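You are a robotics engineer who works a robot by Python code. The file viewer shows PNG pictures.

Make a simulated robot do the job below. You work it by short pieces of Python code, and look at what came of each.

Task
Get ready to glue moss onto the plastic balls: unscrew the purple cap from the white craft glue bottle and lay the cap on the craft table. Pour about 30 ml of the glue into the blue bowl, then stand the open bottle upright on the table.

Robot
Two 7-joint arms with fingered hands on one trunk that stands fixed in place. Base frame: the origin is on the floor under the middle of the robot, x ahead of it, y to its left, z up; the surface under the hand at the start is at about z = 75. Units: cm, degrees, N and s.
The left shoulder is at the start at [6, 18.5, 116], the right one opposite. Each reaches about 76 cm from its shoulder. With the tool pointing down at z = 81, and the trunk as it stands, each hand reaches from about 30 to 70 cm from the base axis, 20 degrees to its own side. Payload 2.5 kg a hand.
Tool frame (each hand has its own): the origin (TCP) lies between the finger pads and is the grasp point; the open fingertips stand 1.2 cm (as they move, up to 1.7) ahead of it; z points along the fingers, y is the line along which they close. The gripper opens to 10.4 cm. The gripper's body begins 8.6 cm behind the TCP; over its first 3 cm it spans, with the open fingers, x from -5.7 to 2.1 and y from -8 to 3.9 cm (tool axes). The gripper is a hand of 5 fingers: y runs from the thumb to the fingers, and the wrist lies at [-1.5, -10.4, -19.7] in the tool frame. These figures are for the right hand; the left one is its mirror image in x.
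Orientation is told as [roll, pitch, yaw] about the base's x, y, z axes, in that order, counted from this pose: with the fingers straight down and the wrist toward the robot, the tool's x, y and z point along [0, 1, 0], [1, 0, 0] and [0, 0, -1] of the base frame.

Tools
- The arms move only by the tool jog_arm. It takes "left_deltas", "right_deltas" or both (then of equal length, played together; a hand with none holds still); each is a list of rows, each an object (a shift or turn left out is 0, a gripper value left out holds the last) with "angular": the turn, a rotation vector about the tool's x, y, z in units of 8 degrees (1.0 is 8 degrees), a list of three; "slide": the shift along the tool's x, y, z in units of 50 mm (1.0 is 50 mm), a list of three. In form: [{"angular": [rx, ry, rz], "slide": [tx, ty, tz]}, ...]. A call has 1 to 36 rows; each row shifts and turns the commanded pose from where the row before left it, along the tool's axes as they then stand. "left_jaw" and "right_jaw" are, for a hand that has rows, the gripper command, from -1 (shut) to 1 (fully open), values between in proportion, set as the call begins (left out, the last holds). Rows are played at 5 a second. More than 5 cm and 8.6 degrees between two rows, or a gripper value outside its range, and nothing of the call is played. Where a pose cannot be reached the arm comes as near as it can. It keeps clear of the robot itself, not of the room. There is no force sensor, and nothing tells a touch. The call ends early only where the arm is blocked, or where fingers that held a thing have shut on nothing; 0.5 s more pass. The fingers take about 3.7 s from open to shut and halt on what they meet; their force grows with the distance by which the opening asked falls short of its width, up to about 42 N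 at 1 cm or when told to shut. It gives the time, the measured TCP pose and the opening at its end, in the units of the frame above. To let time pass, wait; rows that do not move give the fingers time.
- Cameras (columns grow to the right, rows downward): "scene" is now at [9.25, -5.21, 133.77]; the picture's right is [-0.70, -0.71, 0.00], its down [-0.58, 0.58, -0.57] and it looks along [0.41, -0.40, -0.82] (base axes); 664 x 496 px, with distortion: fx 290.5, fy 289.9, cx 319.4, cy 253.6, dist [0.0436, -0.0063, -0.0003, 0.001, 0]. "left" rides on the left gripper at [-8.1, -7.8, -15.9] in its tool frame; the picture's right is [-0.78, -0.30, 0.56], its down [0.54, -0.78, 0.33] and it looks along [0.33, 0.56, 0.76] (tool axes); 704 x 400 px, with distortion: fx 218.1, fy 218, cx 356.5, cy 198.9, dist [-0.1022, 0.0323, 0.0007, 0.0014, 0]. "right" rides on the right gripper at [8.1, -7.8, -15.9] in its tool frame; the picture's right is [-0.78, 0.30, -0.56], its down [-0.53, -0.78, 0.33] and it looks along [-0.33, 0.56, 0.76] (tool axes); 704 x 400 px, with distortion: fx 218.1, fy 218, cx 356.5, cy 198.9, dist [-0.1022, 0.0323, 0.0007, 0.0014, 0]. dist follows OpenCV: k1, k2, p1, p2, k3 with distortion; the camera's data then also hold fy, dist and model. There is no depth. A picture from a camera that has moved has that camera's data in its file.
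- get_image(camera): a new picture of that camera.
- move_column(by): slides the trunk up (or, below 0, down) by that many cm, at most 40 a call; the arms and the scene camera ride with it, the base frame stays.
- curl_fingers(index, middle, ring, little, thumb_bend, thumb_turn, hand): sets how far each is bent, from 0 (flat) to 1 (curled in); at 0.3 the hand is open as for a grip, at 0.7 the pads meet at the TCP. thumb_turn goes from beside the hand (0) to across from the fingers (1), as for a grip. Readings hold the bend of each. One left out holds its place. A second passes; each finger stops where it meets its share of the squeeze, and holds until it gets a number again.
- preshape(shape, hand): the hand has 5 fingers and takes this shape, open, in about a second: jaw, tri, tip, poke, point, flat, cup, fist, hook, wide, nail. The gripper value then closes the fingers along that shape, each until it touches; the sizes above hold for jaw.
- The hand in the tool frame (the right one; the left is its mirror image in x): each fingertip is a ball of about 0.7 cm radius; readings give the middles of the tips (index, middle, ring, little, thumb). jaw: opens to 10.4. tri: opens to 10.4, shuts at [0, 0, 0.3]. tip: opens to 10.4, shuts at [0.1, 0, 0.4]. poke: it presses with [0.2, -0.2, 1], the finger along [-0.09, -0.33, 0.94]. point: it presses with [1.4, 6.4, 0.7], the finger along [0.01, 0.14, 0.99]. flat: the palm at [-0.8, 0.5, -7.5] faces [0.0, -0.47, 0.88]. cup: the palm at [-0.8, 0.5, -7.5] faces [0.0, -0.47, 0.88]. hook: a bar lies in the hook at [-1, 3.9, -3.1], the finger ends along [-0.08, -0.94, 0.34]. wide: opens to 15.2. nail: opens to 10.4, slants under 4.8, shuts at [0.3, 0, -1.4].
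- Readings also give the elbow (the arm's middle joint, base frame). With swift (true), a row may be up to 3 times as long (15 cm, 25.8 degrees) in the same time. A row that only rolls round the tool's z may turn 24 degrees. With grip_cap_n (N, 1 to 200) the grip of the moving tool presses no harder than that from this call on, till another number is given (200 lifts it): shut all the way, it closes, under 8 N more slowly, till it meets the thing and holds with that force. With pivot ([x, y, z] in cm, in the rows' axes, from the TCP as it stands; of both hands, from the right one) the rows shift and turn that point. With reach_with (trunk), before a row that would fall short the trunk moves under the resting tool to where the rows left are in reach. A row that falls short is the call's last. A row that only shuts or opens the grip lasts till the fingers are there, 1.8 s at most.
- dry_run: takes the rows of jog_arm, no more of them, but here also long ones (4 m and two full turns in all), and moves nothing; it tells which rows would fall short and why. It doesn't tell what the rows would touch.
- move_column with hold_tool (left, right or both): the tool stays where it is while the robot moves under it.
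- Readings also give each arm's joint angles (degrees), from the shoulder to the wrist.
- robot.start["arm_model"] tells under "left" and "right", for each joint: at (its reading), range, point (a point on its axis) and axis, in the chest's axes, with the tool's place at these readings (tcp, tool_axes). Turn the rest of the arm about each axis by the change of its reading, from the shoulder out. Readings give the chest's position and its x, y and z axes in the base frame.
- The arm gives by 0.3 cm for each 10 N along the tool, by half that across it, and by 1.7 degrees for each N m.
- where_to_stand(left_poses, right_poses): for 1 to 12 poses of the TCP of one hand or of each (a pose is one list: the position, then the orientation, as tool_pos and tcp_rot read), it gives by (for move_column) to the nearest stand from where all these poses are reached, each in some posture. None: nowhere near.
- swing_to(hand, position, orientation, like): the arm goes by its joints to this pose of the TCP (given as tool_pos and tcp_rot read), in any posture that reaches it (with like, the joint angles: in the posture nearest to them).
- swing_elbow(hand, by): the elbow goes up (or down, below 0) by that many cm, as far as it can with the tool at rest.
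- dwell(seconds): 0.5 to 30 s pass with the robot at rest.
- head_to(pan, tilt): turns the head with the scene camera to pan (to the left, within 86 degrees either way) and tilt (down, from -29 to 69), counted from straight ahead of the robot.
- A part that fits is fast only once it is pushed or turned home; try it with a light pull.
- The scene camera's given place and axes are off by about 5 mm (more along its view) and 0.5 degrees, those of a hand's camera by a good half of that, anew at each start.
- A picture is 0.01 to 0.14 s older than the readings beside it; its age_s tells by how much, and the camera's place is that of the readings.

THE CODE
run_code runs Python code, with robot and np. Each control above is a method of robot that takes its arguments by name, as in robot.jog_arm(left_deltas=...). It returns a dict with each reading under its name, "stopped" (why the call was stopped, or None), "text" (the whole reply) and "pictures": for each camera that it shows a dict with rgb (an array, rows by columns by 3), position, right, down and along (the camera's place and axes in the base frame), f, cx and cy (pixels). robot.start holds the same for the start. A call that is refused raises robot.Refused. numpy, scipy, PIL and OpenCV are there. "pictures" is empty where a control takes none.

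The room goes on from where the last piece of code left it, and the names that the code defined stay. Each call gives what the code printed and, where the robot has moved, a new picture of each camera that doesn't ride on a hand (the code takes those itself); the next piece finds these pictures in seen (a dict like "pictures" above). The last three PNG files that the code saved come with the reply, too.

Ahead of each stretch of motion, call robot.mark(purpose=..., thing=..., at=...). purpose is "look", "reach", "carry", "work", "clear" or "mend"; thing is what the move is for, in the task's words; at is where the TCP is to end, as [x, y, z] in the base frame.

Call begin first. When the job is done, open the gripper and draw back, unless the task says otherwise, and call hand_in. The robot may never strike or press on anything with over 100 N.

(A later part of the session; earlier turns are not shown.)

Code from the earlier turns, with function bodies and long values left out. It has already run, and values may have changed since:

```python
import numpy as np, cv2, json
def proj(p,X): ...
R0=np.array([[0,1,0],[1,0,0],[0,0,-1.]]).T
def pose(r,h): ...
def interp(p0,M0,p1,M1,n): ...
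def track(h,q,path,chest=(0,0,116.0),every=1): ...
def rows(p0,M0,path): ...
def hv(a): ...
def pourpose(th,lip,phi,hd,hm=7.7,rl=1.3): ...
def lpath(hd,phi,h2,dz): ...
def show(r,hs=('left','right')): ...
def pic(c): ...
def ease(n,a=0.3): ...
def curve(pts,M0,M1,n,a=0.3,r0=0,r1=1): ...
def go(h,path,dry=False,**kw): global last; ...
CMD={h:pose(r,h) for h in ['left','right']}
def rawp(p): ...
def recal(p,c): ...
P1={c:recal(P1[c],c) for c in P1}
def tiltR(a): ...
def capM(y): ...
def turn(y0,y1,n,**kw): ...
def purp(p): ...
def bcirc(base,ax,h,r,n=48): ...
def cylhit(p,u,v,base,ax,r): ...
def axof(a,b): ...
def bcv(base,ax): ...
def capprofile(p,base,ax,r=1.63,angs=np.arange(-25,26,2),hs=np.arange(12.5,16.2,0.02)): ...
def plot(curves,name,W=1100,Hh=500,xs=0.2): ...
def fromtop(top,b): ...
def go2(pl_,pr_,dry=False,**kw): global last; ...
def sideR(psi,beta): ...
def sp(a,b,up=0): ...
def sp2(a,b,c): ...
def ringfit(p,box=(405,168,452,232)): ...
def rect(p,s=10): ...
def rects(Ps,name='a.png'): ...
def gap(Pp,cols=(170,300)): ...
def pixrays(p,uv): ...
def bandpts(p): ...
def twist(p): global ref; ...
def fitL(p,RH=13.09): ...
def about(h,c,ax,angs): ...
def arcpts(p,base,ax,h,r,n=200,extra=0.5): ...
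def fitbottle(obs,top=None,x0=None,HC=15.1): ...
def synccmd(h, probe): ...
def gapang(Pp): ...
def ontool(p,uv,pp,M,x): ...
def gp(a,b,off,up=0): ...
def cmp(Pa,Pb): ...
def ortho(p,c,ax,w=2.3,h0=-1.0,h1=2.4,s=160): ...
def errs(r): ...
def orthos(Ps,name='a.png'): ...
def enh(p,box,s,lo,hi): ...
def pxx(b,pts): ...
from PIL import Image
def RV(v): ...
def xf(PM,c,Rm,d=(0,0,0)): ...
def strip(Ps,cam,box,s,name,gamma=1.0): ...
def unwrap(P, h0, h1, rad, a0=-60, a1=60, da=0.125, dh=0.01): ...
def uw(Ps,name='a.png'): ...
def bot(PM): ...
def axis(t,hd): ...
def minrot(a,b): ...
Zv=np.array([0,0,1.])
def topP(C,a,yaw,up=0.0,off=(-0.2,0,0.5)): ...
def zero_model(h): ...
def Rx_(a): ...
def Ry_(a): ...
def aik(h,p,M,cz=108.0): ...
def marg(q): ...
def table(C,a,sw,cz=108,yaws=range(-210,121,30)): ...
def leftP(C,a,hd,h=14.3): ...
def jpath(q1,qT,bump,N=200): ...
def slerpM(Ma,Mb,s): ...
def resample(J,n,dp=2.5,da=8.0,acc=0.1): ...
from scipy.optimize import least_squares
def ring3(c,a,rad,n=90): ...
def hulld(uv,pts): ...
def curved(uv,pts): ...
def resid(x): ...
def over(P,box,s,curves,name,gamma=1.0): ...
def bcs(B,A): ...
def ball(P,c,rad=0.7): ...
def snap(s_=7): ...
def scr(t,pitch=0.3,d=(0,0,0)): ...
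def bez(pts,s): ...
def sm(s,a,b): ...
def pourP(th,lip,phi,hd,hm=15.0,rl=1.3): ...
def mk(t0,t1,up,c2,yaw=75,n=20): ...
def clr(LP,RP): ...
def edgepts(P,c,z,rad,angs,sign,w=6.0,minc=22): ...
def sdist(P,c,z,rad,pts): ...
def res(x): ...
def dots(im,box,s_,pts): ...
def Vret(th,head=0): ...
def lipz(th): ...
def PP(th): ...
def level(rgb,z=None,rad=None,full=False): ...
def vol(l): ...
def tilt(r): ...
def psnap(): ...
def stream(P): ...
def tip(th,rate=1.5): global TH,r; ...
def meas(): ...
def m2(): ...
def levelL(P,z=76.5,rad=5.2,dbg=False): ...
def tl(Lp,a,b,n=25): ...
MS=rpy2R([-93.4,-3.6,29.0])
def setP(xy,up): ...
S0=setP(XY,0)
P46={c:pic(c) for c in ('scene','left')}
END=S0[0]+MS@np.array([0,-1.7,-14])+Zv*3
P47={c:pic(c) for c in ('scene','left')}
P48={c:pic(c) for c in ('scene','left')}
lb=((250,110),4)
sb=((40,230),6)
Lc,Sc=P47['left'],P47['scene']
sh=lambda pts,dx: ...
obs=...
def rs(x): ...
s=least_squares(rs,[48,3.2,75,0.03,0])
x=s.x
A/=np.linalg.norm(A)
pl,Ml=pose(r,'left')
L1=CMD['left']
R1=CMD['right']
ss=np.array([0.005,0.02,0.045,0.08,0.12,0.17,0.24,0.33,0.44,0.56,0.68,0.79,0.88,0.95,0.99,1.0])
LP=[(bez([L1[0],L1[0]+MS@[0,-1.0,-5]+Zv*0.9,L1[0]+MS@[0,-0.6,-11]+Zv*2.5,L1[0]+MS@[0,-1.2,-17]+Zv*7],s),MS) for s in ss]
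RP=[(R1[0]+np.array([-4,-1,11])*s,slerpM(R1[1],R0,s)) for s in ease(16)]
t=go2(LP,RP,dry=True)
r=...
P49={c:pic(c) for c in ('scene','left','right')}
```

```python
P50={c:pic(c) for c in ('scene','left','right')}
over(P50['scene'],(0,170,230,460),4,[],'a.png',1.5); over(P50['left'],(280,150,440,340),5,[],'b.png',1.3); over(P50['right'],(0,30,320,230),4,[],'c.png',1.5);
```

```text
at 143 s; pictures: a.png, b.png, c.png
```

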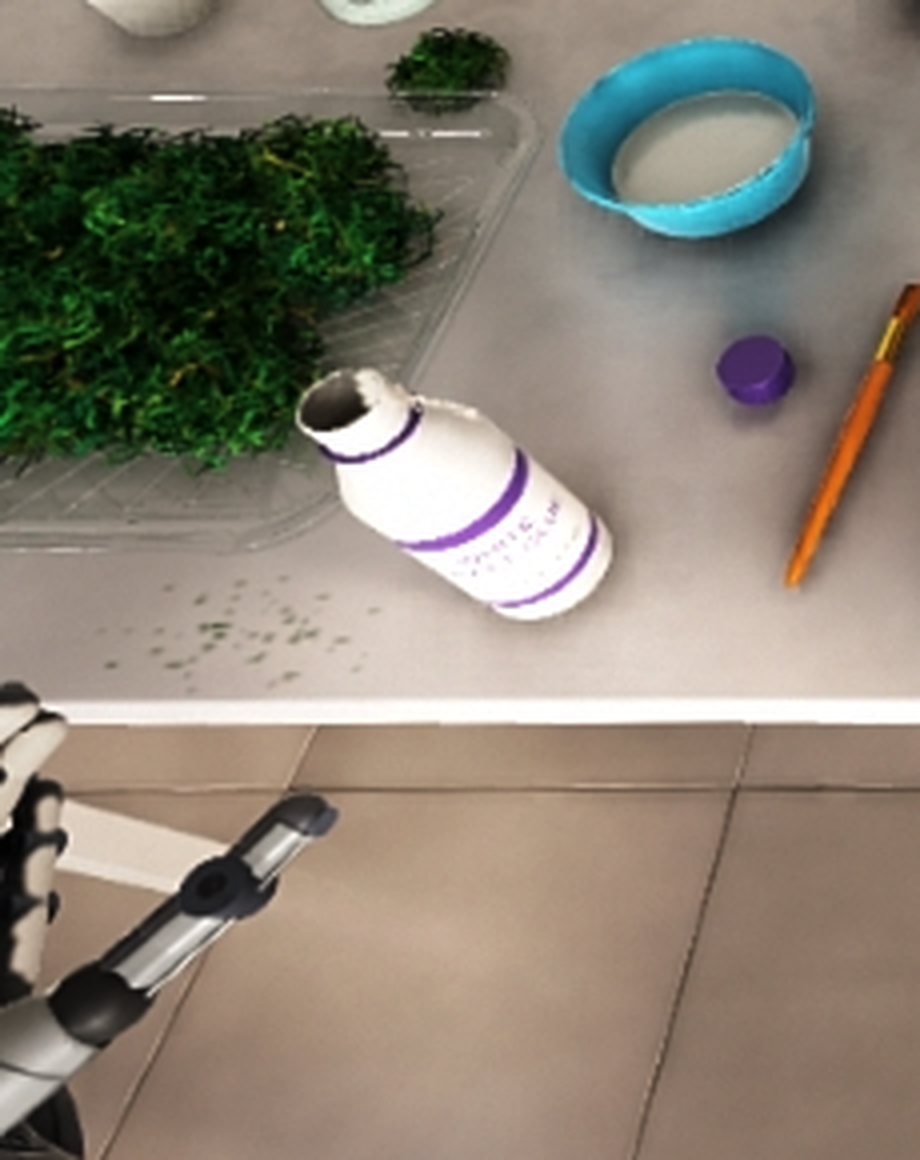

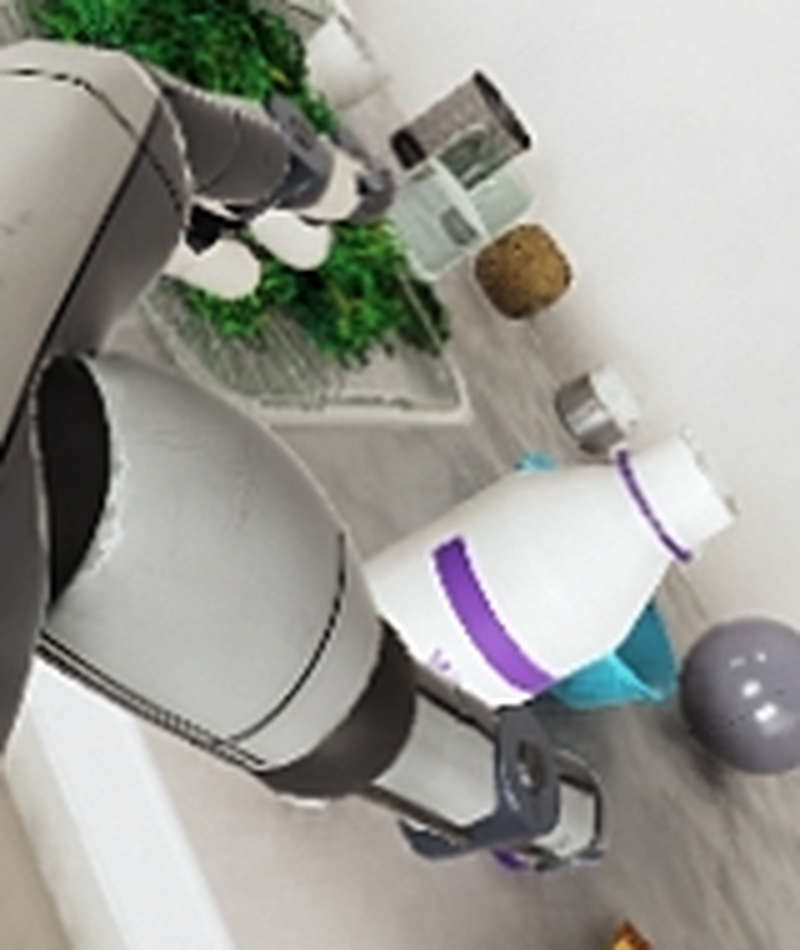

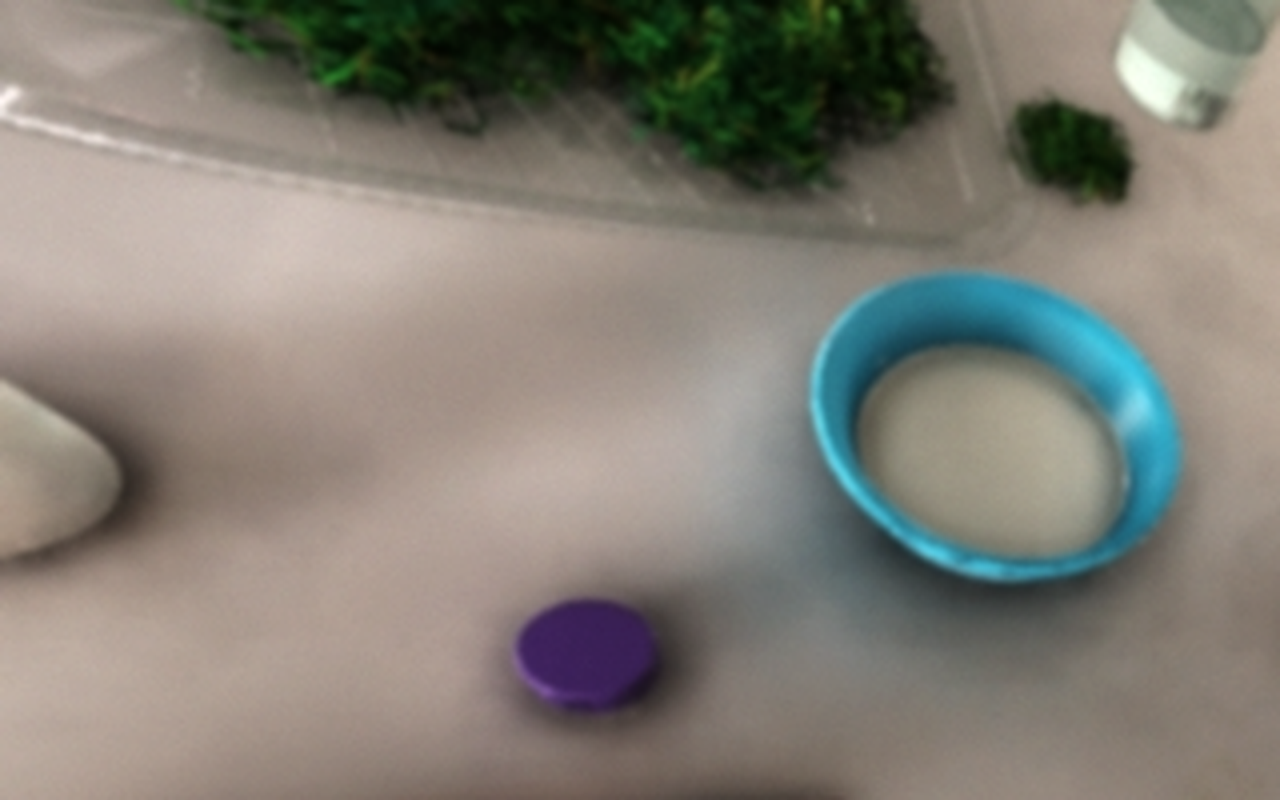

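Request:
hand_in()

```text
Handed in.
```

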